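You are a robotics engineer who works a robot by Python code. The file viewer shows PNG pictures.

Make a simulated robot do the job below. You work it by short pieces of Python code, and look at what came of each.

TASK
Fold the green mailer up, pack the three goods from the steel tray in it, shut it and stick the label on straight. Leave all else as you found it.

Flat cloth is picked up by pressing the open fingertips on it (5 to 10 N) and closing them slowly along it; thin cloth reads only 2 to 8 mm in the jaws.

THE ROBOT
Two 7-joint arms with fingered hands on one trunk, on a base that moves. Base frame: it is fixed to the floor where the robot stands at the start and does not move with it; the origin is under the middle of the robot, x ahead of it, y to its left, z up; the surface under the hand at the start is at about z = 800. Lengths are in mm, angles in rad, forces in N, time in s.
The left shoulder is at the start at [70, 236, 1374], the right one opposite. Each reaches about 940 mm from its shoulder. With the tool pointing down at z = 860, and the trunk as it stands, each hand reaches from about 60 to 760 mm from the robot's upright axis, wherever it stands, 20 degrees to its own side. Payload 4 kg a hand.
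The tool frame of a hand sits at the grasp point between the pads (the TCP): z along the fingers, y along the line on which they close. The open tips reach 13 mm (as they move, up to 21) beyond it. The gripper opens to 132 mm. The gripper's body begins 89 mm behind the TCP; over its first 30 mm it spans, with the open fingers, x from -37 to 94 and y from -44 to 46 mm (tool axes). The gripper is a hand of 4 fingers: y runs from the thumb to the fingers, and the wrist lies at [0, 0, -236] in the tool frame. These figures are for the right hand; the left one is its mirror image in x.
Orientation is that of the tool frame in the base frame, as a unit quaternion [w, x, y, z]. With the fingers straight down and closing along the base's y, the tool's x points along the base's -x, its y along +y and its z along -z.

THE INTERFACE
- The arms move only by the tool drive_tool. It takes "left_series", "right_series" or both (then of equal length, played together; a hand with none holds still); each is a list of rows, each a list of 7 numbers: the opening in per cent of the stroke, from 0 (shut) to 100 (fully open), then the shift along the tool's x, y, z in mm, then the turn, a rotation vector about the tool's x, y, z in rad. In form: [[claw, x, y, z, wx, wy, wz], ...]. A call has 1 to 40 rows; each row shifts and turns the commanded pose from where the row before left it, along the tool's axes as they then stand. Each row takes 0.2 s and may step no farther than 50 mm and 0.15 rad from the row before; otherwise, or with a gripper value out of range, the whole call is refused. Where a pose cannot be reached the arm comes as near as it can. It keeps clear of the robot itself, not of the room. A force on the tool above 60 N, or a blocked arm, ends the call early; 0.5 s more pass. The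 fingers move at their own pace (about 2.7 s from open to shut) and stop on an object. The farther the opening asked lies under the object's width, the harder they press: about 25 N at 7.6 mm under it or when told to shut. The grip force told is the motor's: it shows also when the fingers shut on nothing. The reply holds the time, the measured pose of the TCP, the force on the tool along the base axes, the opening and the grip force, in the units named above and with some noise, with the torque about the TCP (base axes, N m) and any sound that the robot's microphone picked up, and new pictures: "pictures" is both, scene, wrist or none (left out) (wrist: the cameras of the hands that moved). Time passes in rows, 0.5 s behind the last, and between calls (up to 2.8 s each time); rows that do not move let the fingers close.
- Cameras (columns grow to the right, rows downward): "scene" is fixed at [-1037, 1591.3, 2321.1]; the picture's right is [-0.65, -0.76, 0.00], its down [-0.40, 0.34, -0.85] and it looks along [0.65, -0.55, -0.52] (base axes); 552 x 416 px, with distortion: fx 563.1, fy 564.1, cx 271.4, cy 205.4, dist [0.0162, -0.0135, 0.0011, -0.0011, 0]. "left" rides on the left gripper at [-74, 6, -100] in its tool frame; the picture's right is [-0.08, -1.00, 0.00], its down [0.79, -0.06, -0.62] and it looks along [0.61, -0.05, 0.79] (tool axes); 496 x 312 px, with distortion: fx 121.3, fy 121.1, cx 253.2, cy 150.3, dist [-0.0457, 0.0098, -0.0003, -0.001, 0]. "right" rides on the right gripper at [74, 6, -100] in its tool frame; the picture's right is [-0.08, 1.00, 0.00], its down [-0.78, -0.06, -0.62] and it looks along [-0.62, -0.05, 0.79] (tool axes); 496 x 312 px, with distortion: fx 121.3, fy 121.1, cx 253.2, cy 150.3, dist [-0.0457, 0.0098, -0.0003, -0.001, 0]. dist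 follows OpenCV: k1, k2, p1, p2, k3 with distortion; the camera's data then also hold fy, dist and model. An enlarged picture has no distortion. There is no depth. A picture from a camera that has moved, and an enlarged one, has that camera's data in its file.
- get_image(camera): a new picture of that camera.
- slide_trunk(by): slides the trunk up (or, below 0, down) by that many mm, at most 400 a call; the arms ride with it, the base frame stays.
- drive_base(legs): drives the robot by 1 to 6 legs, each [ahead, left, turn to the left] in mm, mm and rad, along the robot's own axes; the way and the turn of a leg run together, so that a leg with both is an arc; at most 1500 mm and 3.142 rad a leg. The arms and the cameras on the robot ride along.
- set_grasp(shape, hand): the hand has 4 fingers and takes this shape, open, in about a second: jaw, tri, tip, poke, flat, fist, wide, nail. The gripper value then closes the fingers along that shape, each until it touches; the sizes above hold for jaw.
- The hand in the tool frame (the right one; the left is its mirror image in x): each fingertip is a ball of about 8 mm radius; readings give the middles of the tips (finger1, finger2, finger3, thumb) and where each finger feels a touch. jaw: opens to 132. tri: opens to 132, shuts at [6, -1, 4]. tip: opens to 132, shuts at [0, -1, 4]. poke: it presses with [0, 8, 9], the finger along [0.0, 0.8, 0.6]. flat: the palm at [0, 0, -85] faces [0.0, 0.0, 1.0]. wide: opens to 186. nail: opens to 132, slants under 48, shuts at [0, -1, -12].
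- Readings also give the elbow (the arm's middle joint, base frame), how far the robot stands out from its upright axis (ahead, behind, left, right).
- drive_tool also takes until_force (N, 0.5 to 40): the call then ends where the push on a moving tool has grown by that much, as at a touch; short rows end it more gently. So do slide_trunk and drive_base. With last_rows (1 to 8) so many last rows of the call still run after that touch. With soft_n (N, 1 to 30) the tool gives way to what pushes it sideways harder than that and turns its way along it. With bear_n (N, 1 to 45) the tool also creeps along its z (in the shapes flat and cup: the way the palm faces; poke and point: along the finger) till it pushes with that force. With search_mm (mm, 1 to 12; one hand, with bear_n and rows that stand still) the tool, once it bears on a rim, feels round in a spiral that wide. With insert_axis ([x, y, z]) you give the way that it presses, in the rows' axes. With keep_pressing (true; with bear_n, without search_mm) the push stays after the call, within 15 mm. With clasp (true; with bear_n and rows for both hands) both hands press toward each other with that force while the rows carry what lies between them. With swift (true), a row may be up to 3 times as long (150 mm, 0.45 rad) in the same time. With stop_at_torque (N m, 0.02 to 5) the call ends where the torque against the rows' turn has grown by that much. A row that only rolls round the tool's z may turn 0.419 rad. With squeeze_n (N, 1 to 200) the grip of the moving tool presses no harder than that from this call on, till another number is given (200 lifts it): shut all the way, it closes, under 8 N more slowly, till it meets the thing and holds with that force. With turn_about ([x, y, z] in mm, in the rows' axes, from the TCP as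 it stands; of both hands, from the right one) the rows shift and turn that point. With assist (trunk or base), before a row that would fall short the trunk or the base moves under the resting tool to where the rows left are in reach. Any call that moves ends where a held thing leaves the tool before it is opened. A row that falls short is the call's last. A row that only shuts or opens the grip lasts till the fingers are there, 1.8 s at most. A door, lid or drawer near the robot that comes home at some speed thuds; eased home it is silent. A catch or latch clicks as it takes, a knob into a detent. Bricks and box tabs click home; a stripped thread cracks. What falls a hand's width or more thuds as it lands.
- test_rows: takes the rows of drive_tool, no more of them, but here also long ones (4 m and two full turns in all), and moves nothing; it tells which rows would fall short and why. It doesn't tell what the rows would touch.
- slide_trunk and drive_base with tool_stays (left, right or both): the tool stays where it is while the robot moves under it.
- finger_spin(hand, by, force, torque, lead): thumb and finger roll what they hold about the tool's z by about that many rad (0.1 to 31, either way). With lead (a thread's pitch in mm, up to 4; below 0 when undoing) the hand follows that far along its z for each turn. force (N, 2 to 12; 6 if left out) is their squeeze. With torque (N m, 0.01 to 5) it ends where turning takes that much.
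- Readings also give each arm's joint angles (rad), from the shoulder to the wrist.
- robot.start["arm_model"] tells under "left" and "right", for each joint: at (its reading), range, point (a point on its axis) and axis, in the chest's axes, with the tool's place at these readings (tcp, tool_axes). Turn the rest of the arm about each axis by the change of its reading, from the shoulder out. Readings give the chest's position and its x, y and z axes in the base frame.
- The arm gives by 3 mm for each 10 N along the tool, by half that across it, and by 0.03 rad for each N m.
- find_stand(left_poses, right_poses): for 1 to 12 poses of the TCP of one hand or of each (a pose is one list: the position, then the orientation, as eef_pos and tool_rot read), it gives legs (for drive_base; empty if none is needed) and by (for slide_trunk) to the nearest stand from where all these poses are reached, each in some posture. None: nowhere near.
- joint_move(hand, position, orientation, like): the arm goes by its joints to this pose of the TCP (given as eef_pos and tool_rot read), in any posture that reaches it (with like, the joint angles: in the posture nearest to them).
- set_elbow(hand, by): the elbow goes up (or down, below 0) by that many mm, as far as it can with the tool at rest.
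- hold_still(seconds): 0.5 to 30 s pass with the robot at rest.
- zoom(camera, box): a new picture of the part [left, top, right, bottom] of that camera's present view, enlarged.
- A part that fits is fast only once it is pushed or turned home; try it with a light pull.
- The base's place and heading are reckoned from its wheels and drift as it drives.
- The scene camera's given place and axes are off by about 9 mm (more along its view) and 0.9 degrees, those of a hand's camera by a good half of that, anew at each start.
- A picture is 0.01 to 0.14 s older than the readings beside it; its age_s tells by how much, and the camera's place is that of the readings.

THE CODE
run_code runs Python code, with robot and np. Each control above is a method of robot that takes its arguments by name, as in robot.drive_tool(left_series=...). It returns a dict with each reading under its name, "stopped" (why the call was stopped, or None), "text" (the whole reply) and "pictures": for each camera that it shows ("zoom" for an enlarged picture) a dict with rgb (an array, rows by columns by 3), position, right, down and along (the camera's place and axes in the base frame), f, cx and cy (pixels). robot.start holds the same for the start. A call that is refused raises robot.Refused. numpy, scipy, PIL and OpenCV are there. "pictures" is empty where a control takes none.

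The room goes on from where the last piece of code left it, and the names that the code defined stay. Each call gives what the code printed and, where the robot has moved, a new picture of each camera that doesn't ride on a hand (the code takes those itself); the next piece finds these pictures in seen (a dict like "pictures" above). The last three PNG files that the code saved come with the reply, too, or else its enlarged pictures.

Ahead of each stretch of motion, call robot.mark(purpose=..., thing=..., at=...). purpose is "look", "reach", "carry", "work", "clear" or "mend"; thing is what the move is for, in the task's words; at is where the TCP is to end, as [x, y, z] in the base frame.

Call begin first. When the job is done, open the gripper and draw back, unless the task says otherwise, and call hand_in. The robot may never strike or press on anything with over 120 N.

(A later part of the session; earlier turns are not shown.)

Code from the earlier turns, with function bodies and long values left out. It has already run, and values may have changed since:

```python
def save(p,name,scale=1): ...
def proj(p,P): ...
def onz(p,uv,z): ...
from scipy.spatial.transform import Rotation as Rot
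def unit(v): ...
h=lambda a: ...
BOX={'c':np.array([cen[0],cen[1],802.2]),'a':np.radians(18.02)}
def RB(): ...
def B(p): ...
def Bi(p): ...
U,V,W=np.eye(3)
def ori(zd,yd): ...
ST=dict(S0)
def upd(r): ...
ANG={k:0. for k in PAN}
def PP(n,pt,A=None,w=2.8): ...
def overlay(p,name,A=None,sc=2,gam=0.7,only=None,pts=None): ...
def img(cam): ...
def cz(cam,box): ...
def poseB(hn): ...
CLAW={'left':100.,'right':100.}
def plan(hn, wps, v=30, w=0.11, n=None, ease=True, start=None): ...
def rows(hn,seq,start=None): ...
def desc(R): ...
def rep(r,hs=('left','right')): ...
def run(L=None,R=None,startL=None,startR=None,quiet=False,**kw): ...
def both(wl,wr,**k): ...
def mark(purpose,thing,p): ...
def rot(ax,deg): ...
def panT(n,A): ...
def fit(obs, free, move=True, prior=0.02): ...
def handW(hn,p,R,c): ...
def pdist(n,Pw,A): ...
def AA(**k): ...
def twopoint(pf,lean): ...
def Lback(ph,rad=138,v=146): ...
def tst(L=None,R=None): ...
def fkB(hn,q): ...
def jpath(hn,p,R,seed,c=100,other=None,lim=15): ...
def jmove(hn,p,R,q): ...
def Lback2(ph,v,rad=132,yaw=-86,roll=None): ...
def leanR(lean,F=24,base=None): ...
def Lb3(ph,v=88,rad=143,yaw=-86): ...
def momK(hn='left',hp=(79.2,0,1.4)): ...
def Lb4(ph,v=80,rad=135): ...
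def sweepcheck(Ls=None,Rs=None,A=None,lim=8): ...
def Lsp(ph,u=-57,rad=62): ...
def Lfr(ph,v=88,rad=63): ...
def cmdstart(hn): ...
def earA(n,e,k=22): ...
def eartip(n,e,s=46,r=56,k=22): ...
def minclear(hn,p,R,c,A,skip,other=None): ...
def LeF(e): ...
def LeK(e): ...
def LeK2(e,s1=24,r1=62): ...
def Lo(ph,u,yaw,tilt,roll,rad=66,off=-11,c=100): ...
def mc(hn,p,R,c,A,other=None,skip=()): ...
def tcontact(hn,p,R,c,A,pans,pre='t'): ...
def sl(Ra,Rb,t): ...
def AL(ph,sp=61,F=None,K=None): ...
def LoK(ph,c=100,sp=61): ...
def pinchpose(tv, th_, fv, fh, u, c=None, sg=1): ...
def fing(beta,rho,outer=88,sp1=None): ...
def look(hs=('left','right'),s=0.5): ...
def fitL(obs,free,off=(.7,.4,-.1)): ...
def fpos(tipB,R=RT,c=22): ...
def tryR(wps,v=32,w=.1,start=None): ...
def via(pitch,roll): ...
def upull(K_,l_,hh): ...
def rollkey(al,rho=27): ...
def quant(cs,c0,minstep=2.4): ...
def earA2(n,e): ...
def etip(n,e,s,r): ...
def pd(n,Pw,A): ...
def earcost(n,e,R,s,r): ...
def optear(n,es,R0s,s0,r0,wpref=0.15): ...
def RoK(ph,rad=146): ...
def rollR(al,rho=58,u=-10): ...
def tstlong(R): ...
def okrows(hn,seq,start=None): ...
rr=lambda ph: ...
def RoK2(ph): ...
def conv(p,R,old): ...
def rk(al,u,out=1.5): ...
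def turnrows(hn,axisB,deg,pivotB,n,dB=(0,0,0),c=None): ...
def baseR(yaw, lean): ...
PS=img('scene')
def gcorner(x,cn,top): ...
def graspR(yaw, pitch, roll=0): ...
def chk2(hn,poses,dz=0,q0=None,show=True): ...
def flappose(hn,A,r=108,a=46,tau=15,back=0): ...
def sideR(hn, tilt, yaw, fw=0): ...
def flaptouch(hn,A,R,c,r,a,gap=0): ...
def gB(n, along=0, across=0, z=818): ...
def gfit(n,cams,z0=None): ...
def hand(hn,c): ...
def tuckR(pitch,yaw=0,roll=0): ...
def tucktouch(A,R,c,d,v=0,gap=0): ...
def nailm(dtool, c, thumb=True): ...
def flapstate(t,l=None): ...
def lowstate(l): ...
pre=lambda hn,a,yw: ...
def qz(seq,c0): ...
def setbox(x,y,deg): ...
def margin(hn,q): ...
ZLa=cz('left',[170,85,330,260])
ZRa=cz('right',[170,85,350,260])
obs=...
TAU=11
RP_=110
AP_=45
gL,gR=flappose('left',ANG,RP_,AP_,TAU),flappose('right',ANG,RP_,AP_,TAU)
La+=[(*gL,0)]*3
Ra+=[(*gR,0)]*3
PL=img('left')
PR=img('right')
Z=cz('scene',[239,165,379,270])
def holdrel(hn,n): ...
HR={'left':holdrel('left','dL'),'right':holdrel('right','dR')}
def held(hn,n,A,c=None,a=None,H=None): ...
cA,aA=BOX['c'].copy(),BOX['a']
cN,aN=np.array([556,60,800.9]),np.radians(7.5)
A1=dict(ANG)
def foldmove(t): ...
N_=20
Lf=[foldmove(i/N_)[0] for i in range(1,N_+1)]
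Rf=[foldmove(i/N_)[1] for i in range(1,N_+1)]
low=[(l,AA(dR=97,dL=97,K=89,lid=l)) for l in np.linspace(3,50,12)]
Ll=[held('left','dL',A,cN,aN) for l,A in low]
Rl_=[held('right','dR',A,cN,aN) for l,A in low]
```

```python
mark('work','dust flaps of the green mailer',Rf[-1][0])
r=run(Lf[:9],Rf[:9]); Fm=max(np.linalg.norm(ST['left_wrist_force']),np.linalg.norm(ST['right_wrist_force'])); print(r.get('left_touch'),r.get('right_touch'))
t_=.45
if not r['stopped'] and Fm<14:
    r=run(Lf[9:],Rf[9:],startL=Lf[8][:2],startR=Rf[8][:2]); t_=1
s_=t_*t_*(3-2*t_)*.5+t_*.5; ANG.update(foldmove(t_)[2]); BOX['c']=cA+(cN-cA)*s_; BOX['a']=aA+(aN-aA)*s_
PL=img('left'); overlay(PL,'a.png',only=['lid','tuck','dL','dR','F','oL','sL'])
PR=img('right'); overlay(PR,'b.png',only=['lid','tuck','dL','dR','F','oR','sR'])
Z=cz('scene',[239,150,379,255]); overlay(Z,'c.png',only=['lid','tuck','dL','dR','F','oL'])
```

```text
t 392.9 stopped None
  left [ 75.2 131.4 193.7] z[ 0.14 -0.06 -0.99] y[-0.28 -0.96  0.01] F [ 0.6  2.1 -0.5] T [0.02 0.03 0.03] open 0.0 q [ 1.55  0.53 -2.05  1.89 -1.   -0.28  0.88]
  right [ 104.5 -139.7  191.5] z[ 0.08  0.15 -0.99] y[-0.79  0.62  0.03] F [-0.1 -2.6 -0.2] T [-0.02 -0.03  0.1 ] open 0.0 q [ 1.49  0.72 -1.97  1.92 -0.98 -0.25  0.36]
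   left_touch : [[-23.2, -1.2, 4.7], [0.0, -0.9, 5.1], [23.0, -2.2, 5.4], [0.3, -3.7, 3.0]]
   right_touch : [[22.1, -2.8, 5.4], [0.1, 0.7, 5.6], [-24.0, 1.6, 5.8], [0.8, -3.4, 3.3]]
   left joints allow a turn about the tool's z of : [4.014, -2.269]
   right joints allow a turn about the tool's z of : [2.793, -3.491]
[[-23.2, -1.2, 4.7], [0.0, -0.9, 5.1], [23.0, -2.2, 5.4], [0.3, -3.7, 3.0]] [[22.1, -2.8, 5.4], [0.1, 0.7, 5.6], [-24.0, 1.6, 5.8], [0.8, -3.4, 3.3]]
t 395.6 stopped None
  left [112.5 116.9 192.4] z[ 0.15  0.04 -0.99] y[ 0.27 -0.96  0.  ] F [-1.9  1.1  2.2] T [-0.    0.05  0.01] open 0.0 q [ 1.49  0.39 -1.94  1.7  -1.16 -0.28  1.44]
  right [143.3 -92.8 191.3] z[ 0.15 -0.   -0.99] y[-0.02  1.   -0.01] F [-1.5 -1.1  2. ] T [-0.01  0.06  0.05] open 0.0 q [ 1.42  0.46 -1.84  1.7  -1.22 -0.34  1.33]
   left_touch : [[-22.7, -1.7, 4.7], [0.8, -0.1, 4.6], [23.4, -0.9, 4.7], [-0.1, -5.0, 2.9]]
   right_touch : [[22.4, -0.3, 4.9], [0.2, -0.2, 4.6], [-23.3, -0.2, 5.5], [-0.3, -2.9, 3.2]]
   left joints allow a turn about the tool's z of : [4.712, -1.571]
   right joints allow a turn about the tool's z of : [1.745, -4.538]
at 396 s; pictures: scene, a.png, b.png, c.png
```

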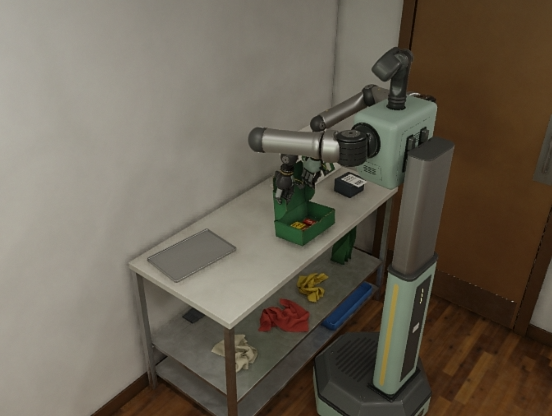

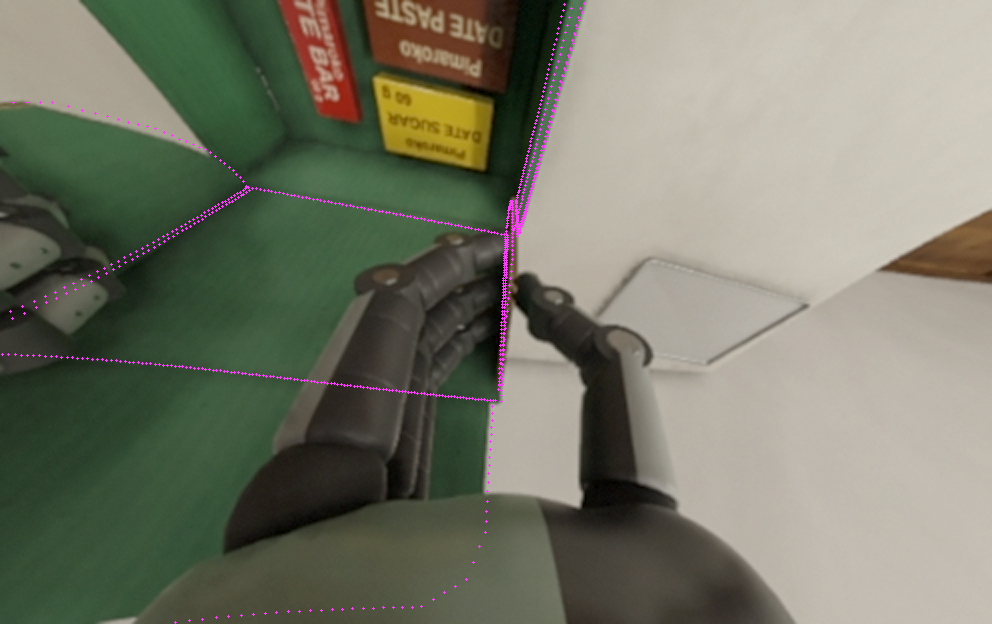

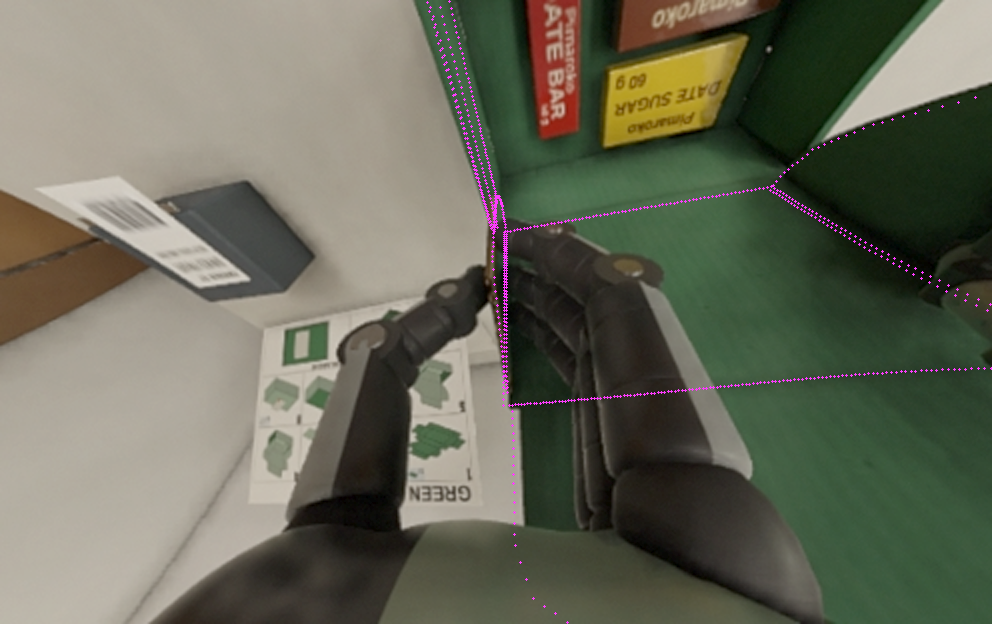

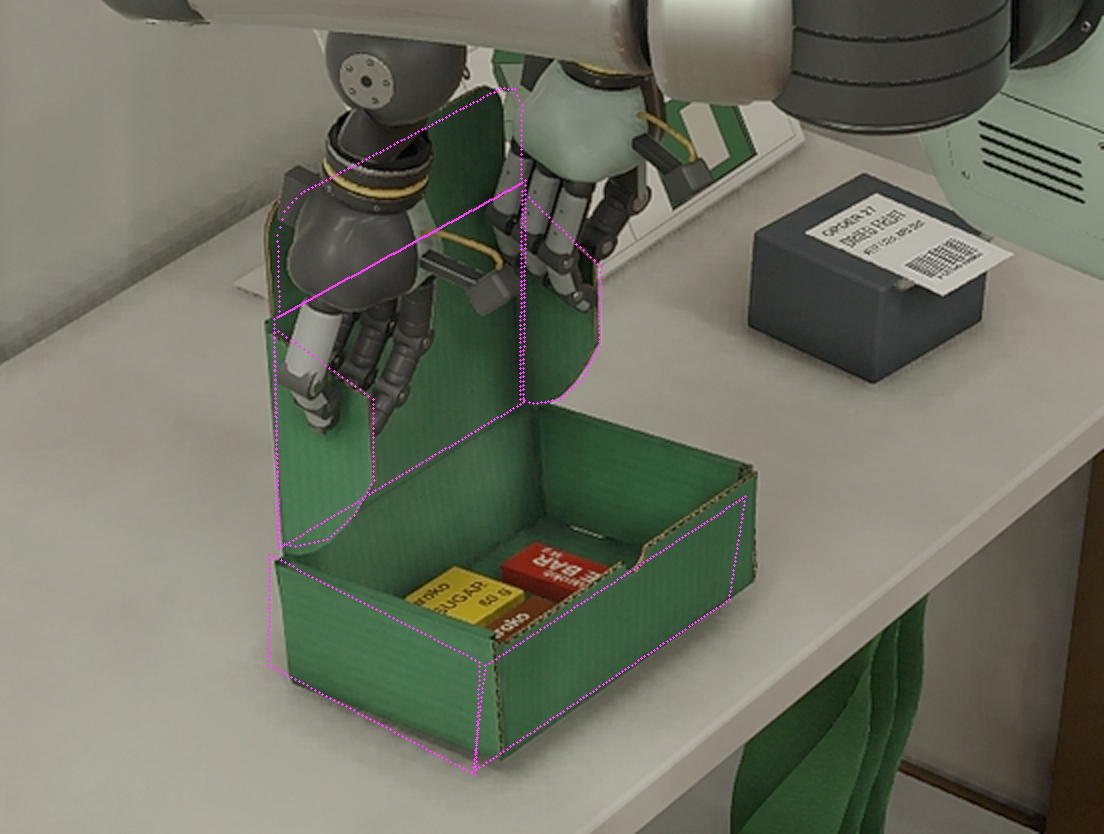

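```python
ZLab2=cz('scene',[331,168,371,200]); save(ZLab2,'a.png',2)
ZLabR=cz('right',[10,80,165,160]); save(ZLabR,'b.png',2)
print('rear-left bottom',Bi(onz(Z,h((292,682)),801)).round(1))
for hn in ('left','right'): print(hn,(poseB(hn)[0]-held(hn,'d'+hn[0].upper(),ANG)[0]).round(1))
cB=BOX['c'].copy(); c2=B([-11,0,0])
def lowp(t):
    k=min(1,t*3.5); k=k*k*(3-2*k)
    A=AA(dR=97+2*k,dL=97+k,K=87+2*k,lid=1+49*t); c=cB+(c2-cB)*k+[0,0,1.2*k]
    return held('left','dL',A,c,BOX['a']),held('right','dR',A,c,BOX['a']),A
ts=np.r_[0.03,np.linspace(0.08,.95,13),.985,1]; Ll=[lowp(t)[0] for t in ts]; Rl_=[lowp(t)[1] for t in ts]
print(okrows('left',Ll),okrows('right',Rl_),tst(Ll,Rl_))
```

```text
rear-left bottom [ 59.8 124.2   0.1]
left [ 0.2  1.4 -1. ]
right [ 1.4  0.3 -0.1]
(np.float64(13.4), np.float64(0.075)) (np.float64(13.2), np.float64(0.076)) every row is in reach
at 396 s; pictures: scene, a.png, b.png
```

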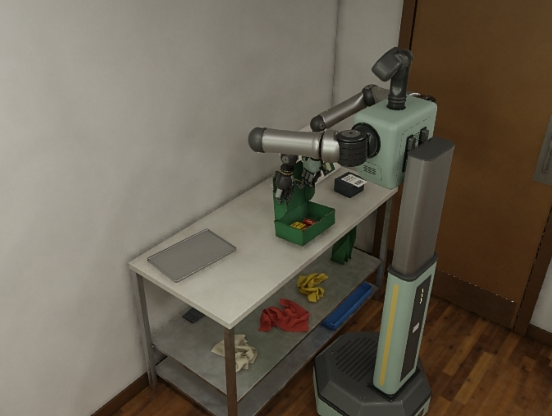

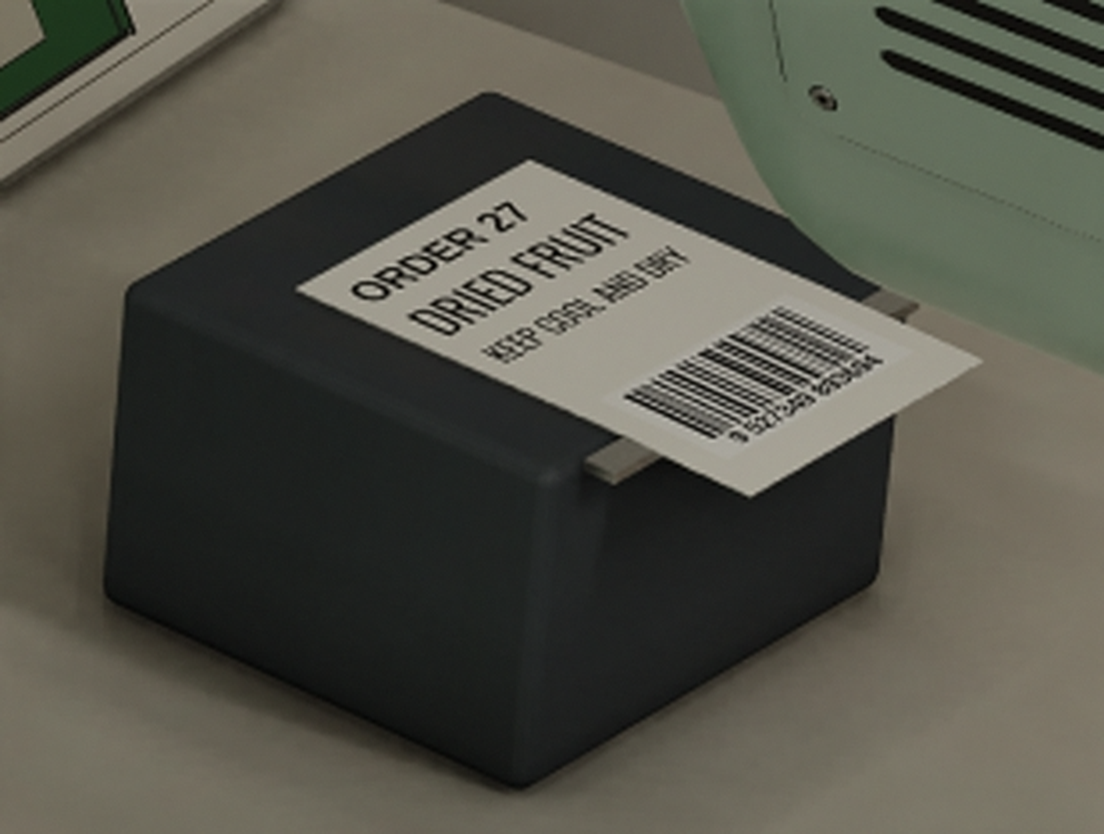

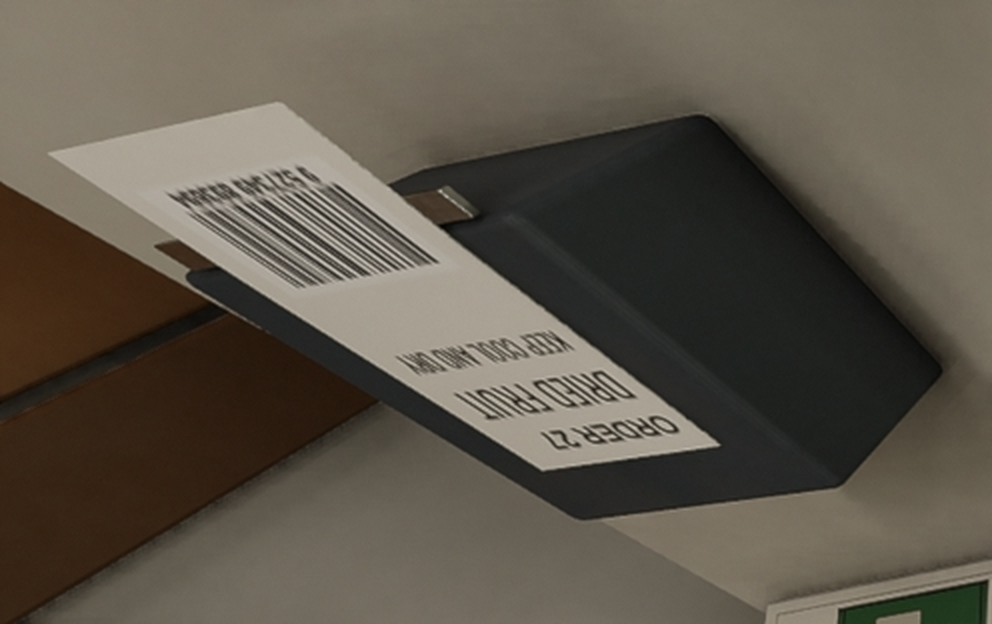

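```python
c2=B([-17,0,0])
ts=np.r_[0.03,np.linspace(0.08,.95,13),.985,1]; Ll=[lowp(t)[0] for t in ts]; Rl_=[lowp(t)[1] for t in ts]
print(okrows('left',Ll),okrows('right',Rl_),tst(Ll,Rl_),ts[8])
mark('work','lid of the green mailer',Rl_[-1][0])
r=run(Ll[:9],Rl_[:9]); ANG.update(lowp(ts[8])[2]); BOX['c']=c2.copy()
PL=img('left'); overlay(PL,'a.png',only=['lid','tuck','dL','dR','F','oL','sL'])
PR=img('right'); overlay(PR,'b.png',only=['lid','tuck','dL','dR','F','oR','sR'])
Z=cz('scene',[239,150,379,255]); overlay(Z,'c.png',only=['lid','tuck','dL','dR','F','oL'])
```

```text
(np.float64(15.5), np.float64(0.075)) (np.float64(15.3), np.float64(0.076)) every row is in reach 0.5874999999999999
t 397.7 stopped None
  left [-29.7 103.6 159.7] z[ 0.63  0.02 -0.77] y[ 0.12 -0.99  0.07] F [-2.7  2.   2.3] T [ 0.01  0.02 -0.03] open 0.0 q [ 1.3   0.25 -2.16  2.01 -1.37 -1.18  2.11]
  right [ -28.9 -105.5  156.3] z[ 0.64 -0.03 -0.77] y[0.14 0.99 0.07] F [ 0.  -1.4  3.1] T [-0.03 -0.02  0.02] open 0.0 q [ 1.23  0.43 -2.09  2.05 -1.14 -1.27  1.75]
   left_touch : [[-22.9, -1.9, 5.1], [0.1, -1.1, 4.5], [23.3, -0.8, 4.9], [0.2, -3.5, 2.8]]
   right_touch : [[23.1, 0.2, 4.4], [0.4, 0.5, 5.6], [-22.8, -1.2, 4.4], [-0.2, -2.8, 2.8]]
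   left joints allow a turn about the tool's z of : [5.411, -4.887]
   right joints allow a turn about the tool's z of : [4.887, -5.236]
at 398 s; pictures: scene, a.png, b.png, c.png
```

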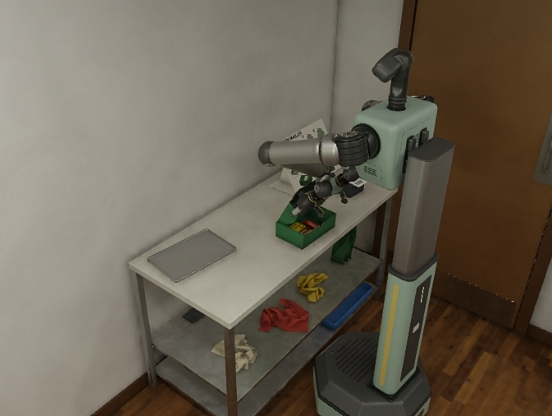

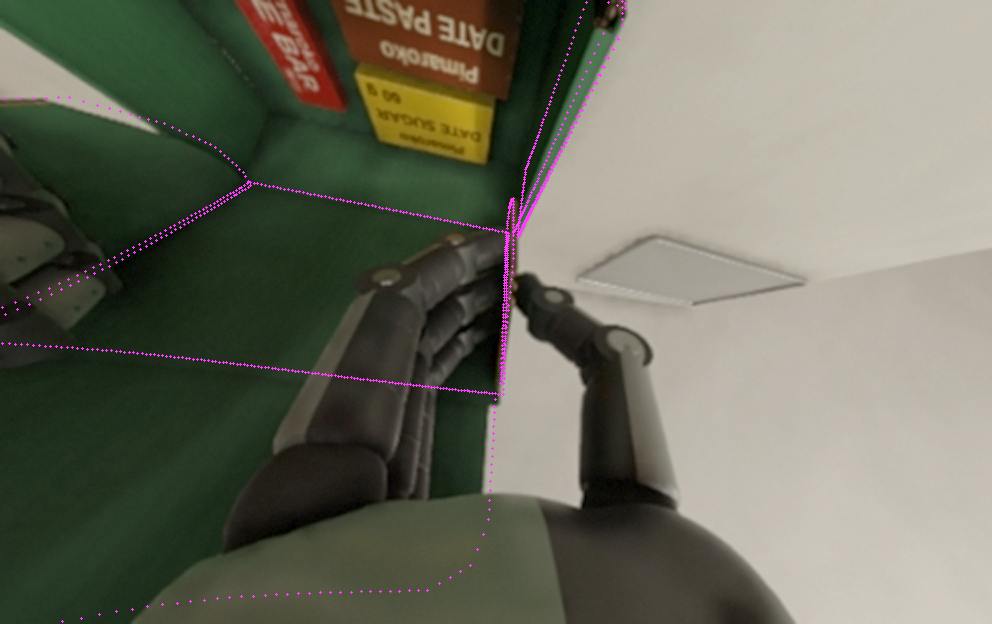

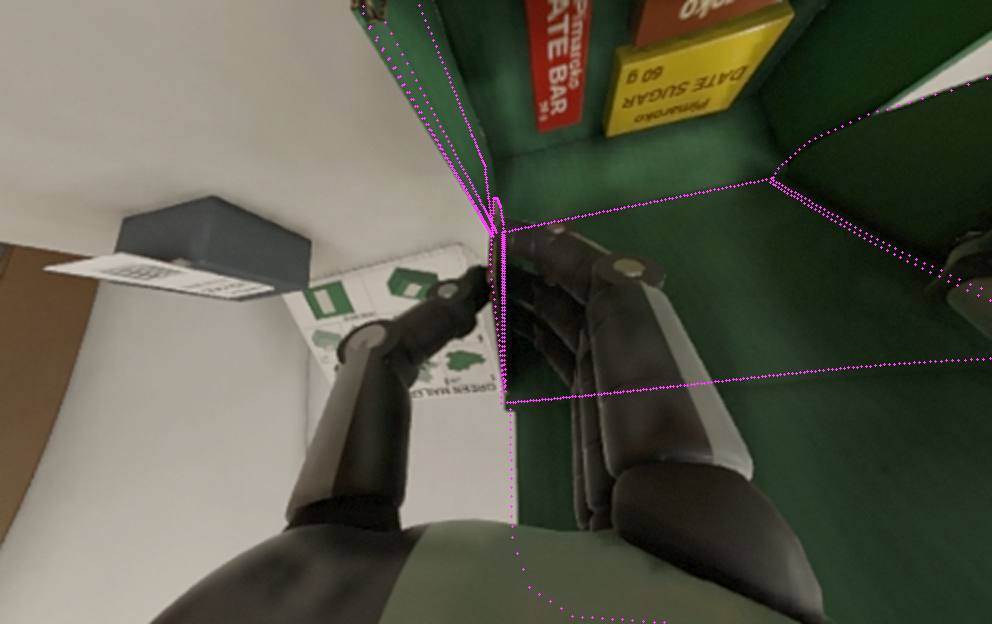

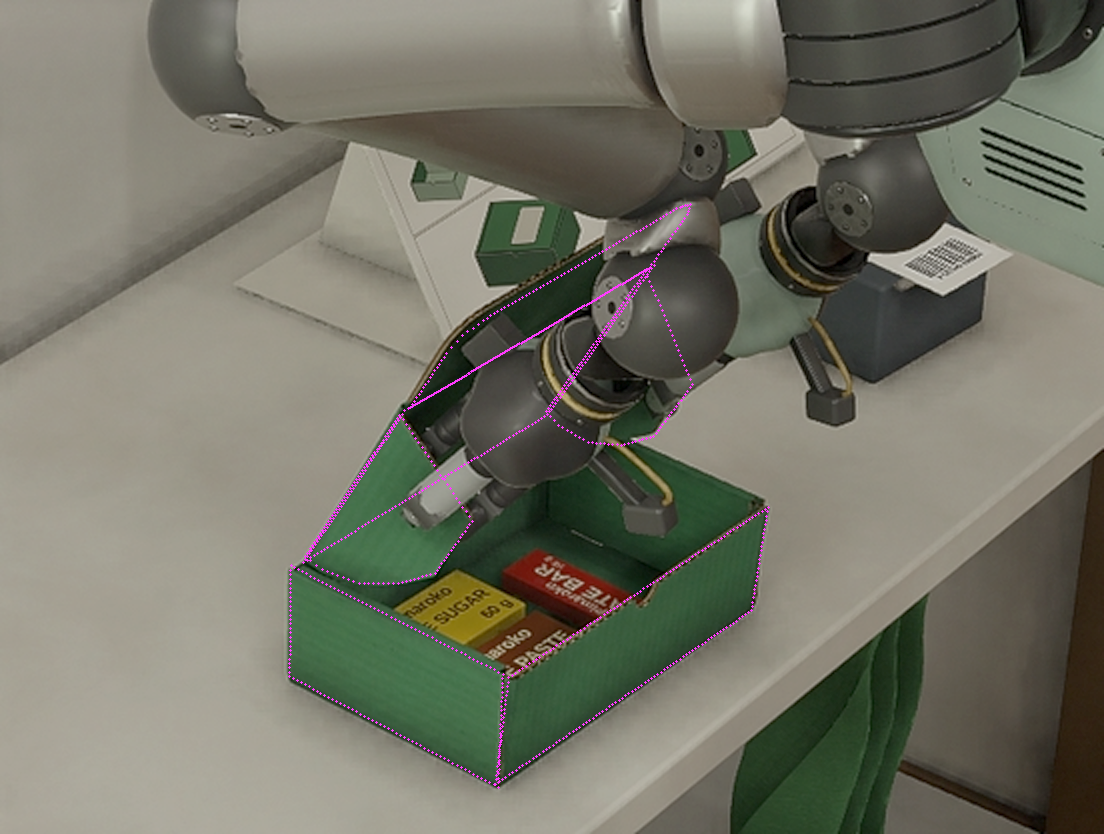

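```python
ts2=np.r_[ts[8]+.05,np.linspace(ts[8]+.13,.95,4),.99,1]
def lowp2(t):
    k=(t-ts[8])/(1-ts[8]); A=AA(dR=99-3*k,dL=98-2*k,K=89,lid=1+49*t); c=BOX['c']+[0,0,1.2+.8*k]
    return held('left','dL',A,c,BOX['a']),held('right','dR',A,c,BOX['a']),A
Ll=[lowp2(t)[0] for t in ts2]; Rl_=[lowp2(t)[1] for t in ts2]
Aend=AA(dR=88,dL=88,K=88,lid=46)
def tuckpinch(A,d=41,dep=15,tin=18,tpl=10,back=0):
    Rm,t=panT('tuck',A); ed,ev,nin=Rm[:,0],Rm[:,1],Rm[:,2]
    z=unit(ev+np.tan(np.radians(tin))*nin-np.tan(np.radians(tpl))*ed); R=ori(z,-nin)
    return PP('tuck',(312+d,-108+dep),A,w=1.4)+R[:,1]*1-back*z,R
def outpath(hn,e,goal,cg):
    sg=1 if hn=='left' else -1; p,R,_=e; z=R[:,2]
    return [(p-z*8,R,18),(p-z*46+[0,sg*3,0],R,20),(p-z*54+[0,sg*55,4],rot(V,10)@R,22)]
wl=outpath('left',Ll[-1],None,0); wr=outpath('right',Rl_[-1],None,0)
gT=tuckpinch(Aend,back=45); bs=(np.array([183,5,76.]),tuckR(14))
wr+=[(np.array([-75,-200,175.]),sl(wr[-1][1],gT[1],.5),35),(*gT,45)]
wl+=[(np.array([20,215,160.]),sl(wl[-1][1],bs[1],.45),60),(np.array([170,150,135.]),sl(wl[-1][1],bs[1],.9),90),(bs[0]+[8,20,15],bs[1],100),(*bs,100)]
CLAW['left']=CLAW['right']=18
Lo=plan('left',wl,v=32,w=.12,start=Ll[-1][:2]); Ro=plan('right',wr,v=32,w=.12,start=Rl_[-1][:2],n=len(Lo)); CLAW['left']=CLAW['right']=0
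print(len(Lo),tst(Ll+Lo,Rl_+Ro)); sweepcheck(Lo,Ro,Aend,lim=7); print(gT[0],desc(gT[1]))
chk2('left',Ll[-1:]+Lo[::3]); chk2('right',Rl_[-1:]+Ro[::3]+[tuckpinch(AA(dR=88,dL=88,K=88,lid=50,tuck=f)) for f in (0,45,88)])
```

```text
26 left hand would fall short: row 15, 16, 17, 18, 19, 20, 21, 22, 23, 24, 25, 26, 27, 28, 29, 30, 31 (row 15: joint 3, 5 at its end (1 is at the shoulder); short by 15.0 mm and 0.087 rad; another posture of the arm reaches the last pose; with assist the robot looks for a place from which the rows are in reach)
0 left [-41. 106. 127.] dL/ttip:2.0 dL/t0:4.7
0 right [ -39. -106.  124.] dR/ttip:1.9 dR/t0:4.7
1 right [ -57. -107.  134.] dR/ttip:5.0
[ -48.46 -134.91  235.79] z[-0.1   0.94 -0.33] y[0.72 0.3  0.62]
   [-33. 106. 122.] 0.0 [ 1.03  0.26 -2.26  1.84 -1.01 -1.76  1.79] elbow [-102.  312.  458.] wrist [-237.  102.  241.]
   [-41. 106. 127.] 0.0 [ 1.01  0.28 -2.25  1.87 -0.97 -1.78  1.74] elbow [-105.  318.  456.] wrist [-245.  102.  246.]
   [-79. 150. 153.] 0.0 [ 1.02  0.49 -2.18  2.12 -1.01 -1.76  1.66] elbow [-121.  387.  470.] wrist [-265.  146.  298.]
   [-62. 190. 157.] 0.6 [ 1.34  0.23 -2.55  2.16 -1.45 -1.48  2.26] elbow [-58. 310. 548.] wrist [-229.  203.  323.]
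   [-13. 211. 160.] 0.0 [ 0.93  1.06 -1.94  2.18  0.16 -0.99 -0.41] elbow [-232.  537.  527.] wrist [-159.  237.  343.]
   [ 41. 213. 159.] 0.0 [ 0.9   1.01 -1.58  2.03 -0.51 -0.82 -0.31] elbow [-215.  526.  522.] wrist [-81. 244. 359.]
   [113. 191. 151.] 0.0 [ 1.01  0.78 -1.49  1.72 -0.85 -0.64 -0.46] elbow [-153.  470.  512.] wrist [ 17. 217. 365.]
   [167. 154. 137.] 0.0 [ 1.15  0.51 -1.58  1.34 -0.99 -0.47 -0.69] elbow [-92. 388. 522.] wrist [ 96. 167. 361.]
   [186.  83. 114.] 0.0 [ 1.15  0.23 -1.6   1.02 -1.02 -0.44 -0.82] elbow [-69. 295. 511.] wrist [124.  88. 342.]
   [186.  11.  81.] 0.0 [ 1.03 -0.05 -1.38  0.62 -0.96 -0.58 -1.16] elbow [-87. 199. 479.] wrist [129.  11. 310.]
   [ -32. -106.  120.] 0.0 [ 1.08  0.25 -2.35  1.85 -1.03 -1.74  1.89] elbow [-100. -288.  472.] wrist [-236. -101.  238.]
   [ -39. -106.  124.] 0.0 [ 1.07  0.27 -2.33  1.88 -1.03 -1.76  1.86] elbow [-104. -296.  468.] wrist [-243. -101.  242.]
   [ -77. -137.  148.] 0.0 [ 1.06  0.45 -2.27  2.09 -1.05 -1.78  1.77] elbow [-120. -352.  476.] wrist [-269. -131.  286.]
   [ -79. -175.  157.] 10.0 [ 1.33  0.27 -2.55  2.21 -1.45 -1.5   2.58] elbow [ -69. -299.  545.] wrist [-238. -192.  329.]
   [ -78. -190.  163.] 68.2 [ 1.38  0.28 -2.55  2.34 -1.45 -1.47  2.74] elbow [ -65. -304.  562.] wrist [-203. -245.  355.]
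   [ -76. -199.  169.] 124.6 [ 1.41  0.28 -2.55  2.44 -1.45 -1.48  2.92] elbow [ -61. -302.  573.] wrist [-165. -294.  366.]
   [ -74. -199.  179.] 180.1 [ 1.38  0.31 -2.55  2.49 -1.44 -1.58  2.98] elbow [ -67. -312.  561.] wrist [-127. -334.  365.]
   [ -68. -188.  194.] 237.9 [ 1.48  0.17 -2.55  2.49 -1.13 -1.46  2.98] elbow [ -50. -265.  596.] wrist [ -89. -359.  355.]
   [ -59. -166.  213.] 0.0 [ 1.06  1.19 -1.77  1.8  -0.45  0.58  1.21] elbow [-261. -534.  570.] wrist [ -53. -366.  338.]
   [ -50. -138.  234.] 0.0 [ 0.88  1.1  -1.53  1.67 -0.54  0.79  1.3 ] elbow [-251. -517.  534.] wrist [ -26. -358.  316.]
   [-63. -93. 211.] 0.0 [ 0.73  1.03 -1.43  1.69 -0.52  0.68  1.24] elbow [-253. -503.  501.] wrist [ -44. -314.  291.]
   [-74. -93. 182.] 0.0 [ 0.48  1.08 -1.39  1.77 -0.14  0.53  0.51] elbow [-302. -514.  486.] wrist [-117. -314.  252.]
   [-62. -93. 154.] 0.0 [ 0.32  0.95 -1.38  1.56  0.18  0.73 -0.17] elbow [-317. -486.  438.] wrist [-141. -314.  176.]
at 398 s; pictures: scene
```

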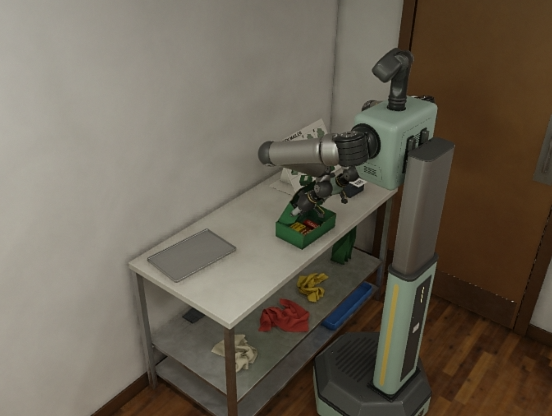

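```python
def mkout(lidend,pb,shift=52):
    tE=(lidend-1)/49; tt=np.linspace(ts[8],tE,4)[1:]
    Ll=[lowp2(t)[0] for t in tt]; Rl_=[lowp2(t)[1] for t in tt]
    Ae=AA(dR=88,dL=88,K=88,lid=lidend-5); w={}
    for hn,e in (('left',Ll[-1]),('right',Rl_[-1])):
        sg=1 if hn=='left' else -1; p,R,_=e; z=R[:,2]; p2=p-z*44
        w[hn]=[(p-z*8,R,18),(p2+[0,sg*2,0],R,20),(p2+[-4,sg*shift,0],rot(V,pb*.25)@R,22),(p2+[10,sg*(shift+22),6],rot(V,pb)@R,26)]
    gT=tuckpinch(AA(K=88,lid=lidend-9),back=45)
    w['right']+=[(np.array([-45,-195,205.]),sl(w['right'][-1][1],gT[1],.5),38),(*gT,50)]
    w['left']+=[(np.array([40,220,170.]),sl(w['left'][-1][1],bs[1],.45),60),(np.array([170,150,135.]),sl(w['left'][-1][1],bs[1],.9),90),(bs[0]+[8,20,15],bs[1],100),(*bs,100)]
    CLAW['left']=CLAW['right']=18
    Lo=plan('left',w['left'],v=32,w=.12,start=Ll[-1][:2]); Ro=plan('right',w['right'],v=32,w=.12,start=Rl_[-1][:2],n=len(Lo)); CLAW['left']=CLAW['right']=0
    return Ll,Rl_,qz(Lo,18),qz(Ro,18),Ae
for le,pb in ((41,25),(38,25),(38,35),(35,25)):
    Ll,Rl_,Lo,Ro,Ae=mkout(le,pb); print(le,pb,len(Lo),robot.test_rows(left_series=rows('left',Ll+Lo),right_series=rows('right',Rl_+Ro))['text'].split('left fingertips')[0][:500])
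```

```text
41 25 28 every row is in reach

38 25 28 left hand would fall short: row 4, 5, 30 (row 4: joint 3, 5 at its end (1 is at the shoulder); short by 11.0 mm and 0.017 rad; another posture of the arm reaches the last pose; with assist the robot looks for a place from which the rows are in reach)

38 35 30 left hand would fall short: row 4, 5, 32 (row 4: joint 3, 5 at its end (1 is at the shoulder); short by 11.0 mm and 0.017 rad; another posture of the arm reaches the last pose; with assist the robot looks for a place from which the rows are in reach)

35 25 28 left hand would fall short: row 5 (row 5: joint 3, 5 at its end (1 is at the shoulder); short by 18.0 mm and 0.0 rad; another posture of the arm reaches the last pose; with assist the robot looks for a place from which the rows are in reach)
at 398 s; pictures: scene
```

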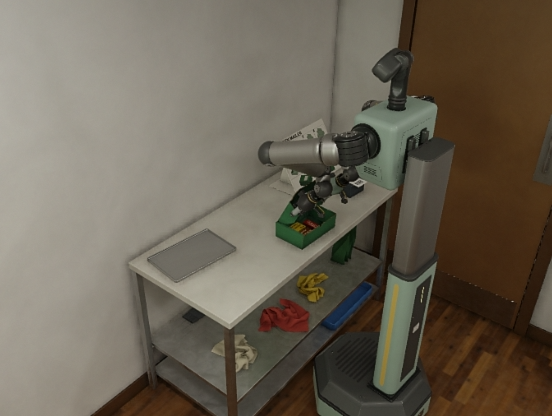

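```python
Ll,Rl_,Lo,Ro,Ae=mkout(41,25)
r=run(Ll,Rl_); ANG.update(lowp2(40/49)[2])
print(robot.test_rows(left_series=rows('left',Lo),right_series=rows('right',Ro))['text'].split('left fingertips')[0][:600])
for A in (AA(dR=88,dL=88,K=88,lid=41),AA(dR=88,dL=88,K=88,lid=30)): sweepcheck(Lo,Ro,A,lim=6); print()
Z=cz('scene',[239,150,379,255]); overlay(Z,'c.png',only=['lid','tuck','dL','dR','F','oL'])
```

```text
t 399.6 stopped None
  left [-24.6 104.9 139.7] z[ 0.78  0.02 -0.62] y[ 0.09 -0.99  0.08] F [ 0.1 -0.8  4.4] T [ 0.05 -0.02 -0.05] open 0.0 q [ 1.03  0.36 -2.08  1.94 -1.12 -1.61  1.72]
  right [ -25.3 -103.6  136.5] z[ 0.78 -0.03 -0.63] y[0.11 0.99 0.09] F [-1.  -2.1 -0.8] T [0.   0.   0.01] open 0.0 q [ 1.17  0.33 -2.27  1.97 -1.02 -1.55  1.8 ]
   left_touch : [[-23.9, -1.6, 4.5], [0.3, -0.6, 5.2], [22.4, -0.4, 5.6], [-0.4, -3.9, 3.2]]
   right_touch : [[23.3, 0.5, 5.4], [-0.4, 0.3, 4.7], [-21.9, 0.2, 5.4], [0.5, -2.6, 2.9]]
   left joints allow a turn about the tool's z of : [4.887, -2.269]
   right joints allow a turn about the tool's z of : [1.92, -5.061]
every row is in reach

0 left [-32. 105. 145.] dL/ttip:1.5 dL/t0:4.2
0 right [ -31. -105.  142.] dR/ttip:1.1 dR/t0:3.7
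1 right [ -47. -105.  156.] dR/ttip:4.5

0 left [-32. 105. 145.] dL/ttip:1.1 dL/t0:4.9
0 right [ -31. -105.  142.] dR/ttip:0.9 dR/t0:4.7
1 right [ -47. -105.  156.] dR/ttip:5.7
at 400 s; pictures: scene, c.png
```

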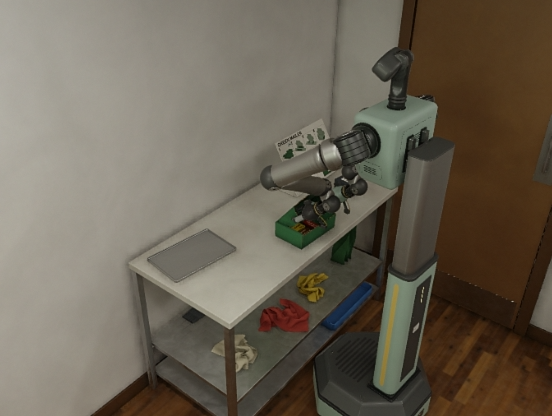

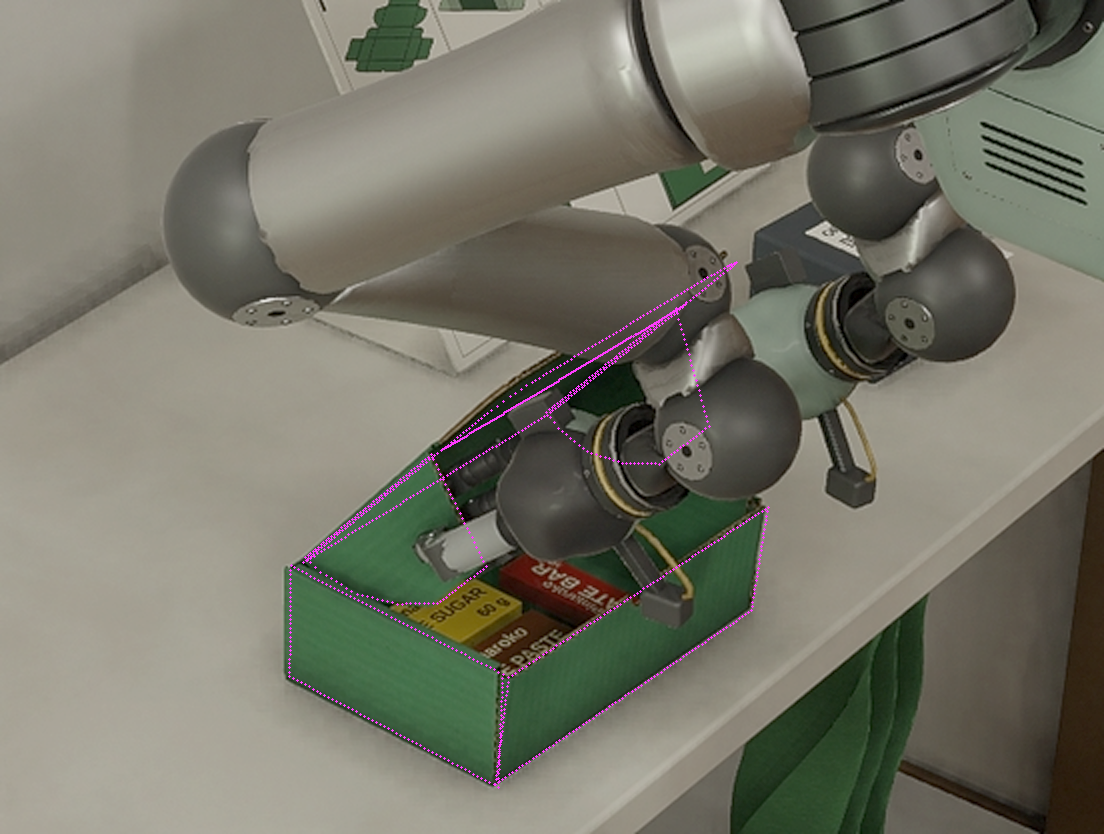

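```python
mark('clear','dust flaps of the green mailer',poseB('right')[0]+[-35,-55,28])
r=upd(robot.drive_tool(left_series=[[22,0,0,0,0,0,0]],right_series=[[22,0,0,0,0,0,0]],squeeze_n=200)); CLAW['left']=CLAW['right']=22; rep(r)
ANG.update(dR=88,dL=88,K=88,lid=32)
PL=img('left'); overlay(PL,'a.png',only=['lid','tuck','dL','dR','F','oL','sL'])
PR=img('right'); overlay(PR,'b.png',only=['lid','tuck','dL','dR','F','oR','sR'])
Z=cz('scene',[239,150,379,255]); overlay(Z,'c.png',only=['lid','tuck','dL','dR','F','oL'])
```

```text
t 402.1 stopped None
  left [-24.8 105.3 140.2] z[ 0.78  0.02 -0.62] y[ 0.09 -0.99  0.08] F [ 0.5 -0.8 -0.6] T [0.01 0.04 0.01] open 30.5 q [ 1.03  0.36 -2.08  1.94 -1.12 -1.62  1.72]
  right [ -25.2 -103.7  136.7] z[ 0.78 -0.03 -0.63] y[0.1  0.99 0.08] F [-0.   0.5 -0.3] T [ 0.    0.   -0.02] open 30.6 q [ 1.16  0.33 -2.27  1.97 -1.03 -1.55  1.8 ]
   left_mean force : [0.08, 0.44, 0.54]
   right_mean force : [0.2, -0.39, 0.49]
   left joints allow a turn about the tool's z of : [4.887, -2.269]
   right joints allow a turn about the tool's z of : [1.92, -5.061]
at 402 s; pictures: scene, a.png, b.png, c.png
```

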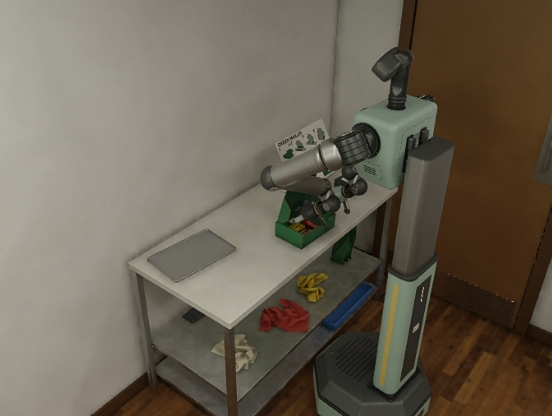

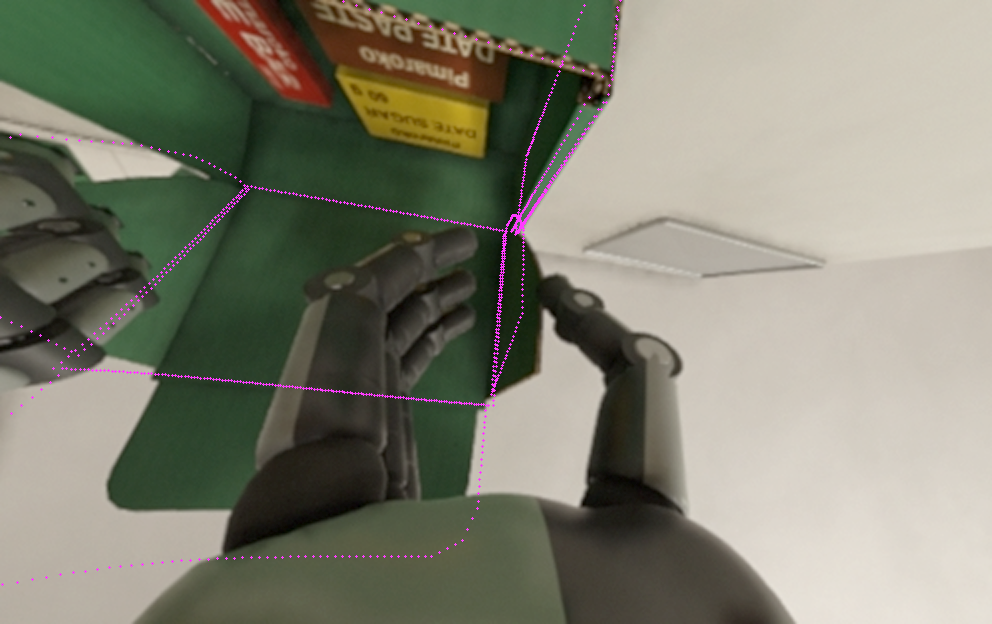

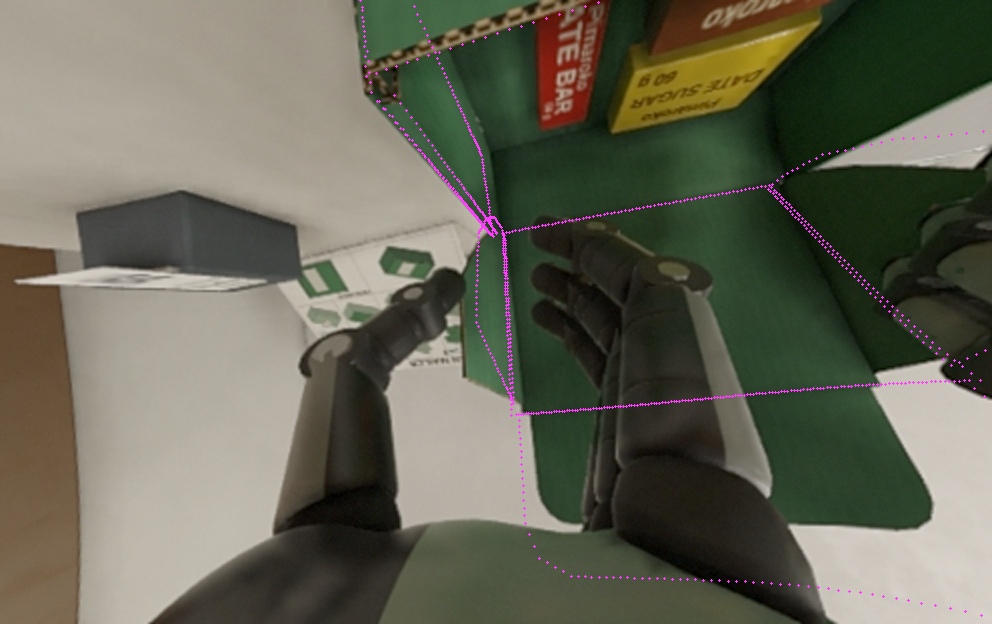

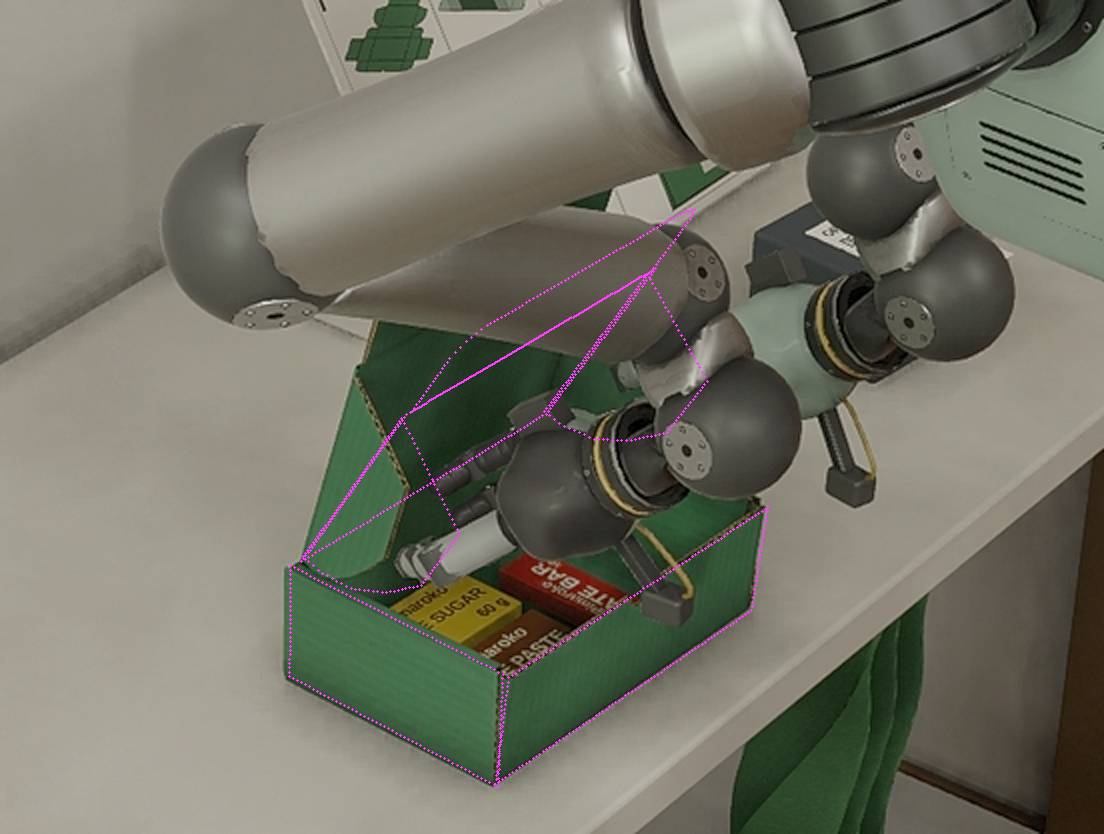

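```python
ANG.update(lid=15,dL=70,dR=70)
obs=[(Z,(358,368),'lid',(312,112.5)),(Z,(407,487),'dL',(280,181)),(Z,(386,560),'dL',(226,181)),(Z,(497,786),'oL',(-80.7,123.5)),(Z,(286,678),'oL',(80.7,123.5)),(Z,(287,568),'oL',(80.7,202.5)),(Z,(764,503),'F',(-157,-121)),
(PL,(152,378),'lid',(312,-112.5)),(PL,(484,405),'lid',(312,112.5)),(PL,(540,373),'dL',(280,181)),(PL,(77,182),'dR',(226,-181)),(PL,(611,78),'F',(-157,121)),
(PR,(522,412),'lid',(312,-112.5)),(PR,(878,384),'lid',(312,112.5)),(PR,(465,377),'dR',(280,-181)),(PR,(363,72),'F',(-157,-121))]
fit(obs,['lid','dL','dR','K','F']); print(BOX,np.degrees(BOX['a']))
c=proj(PL,B([70,-115,84]))[0]; Z1_=cz('left',[c[0]-45,c[1]-28,c[0]+38,c[1]+24]); save(Z1_,'a.png',2)
c=proj(PR,B([70,115,84]))[0]; Z2_=cz('right',[c[0]-38,c[1]-28,c[0]+45,c[1]+24]); save(Z2_,'b.png',2)
c=proj(PS,B([65,115,90]))[0]; Z3_=cz('scene',[c[0]-14,c[1]-12,c[0]+14,c[1]+9]); save(Z3_,'c.png',2)
```

```text
{'lid': np.float64(13.9), 'dL': np.float64(71.4), 'dR': np.float64(92.6), 'K': np.float64(91.2), 'F': np.float64(84.3)} move [1.7  0.7  0.42] res [ 1.6  0.7  0.2  1.5  0.2 -1.1 -0.3  0.1  0.5 -0.9  0.6 -1.3  1.2  2.   1.  -1.9  2.6  1.4  0.7 -3.1 -1.9  8.6  0.6 -0.2 -0.1  0.9 -2.   0.4 21.2 -2.9  1.6
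  2. ]
{'c': array([540.74,  58.7 , 800.9 ]), 'a': np.float64(0.13819873968119728)} 7.91820451775974
at 402 s; pictures: a.png, b.png, c.png
```

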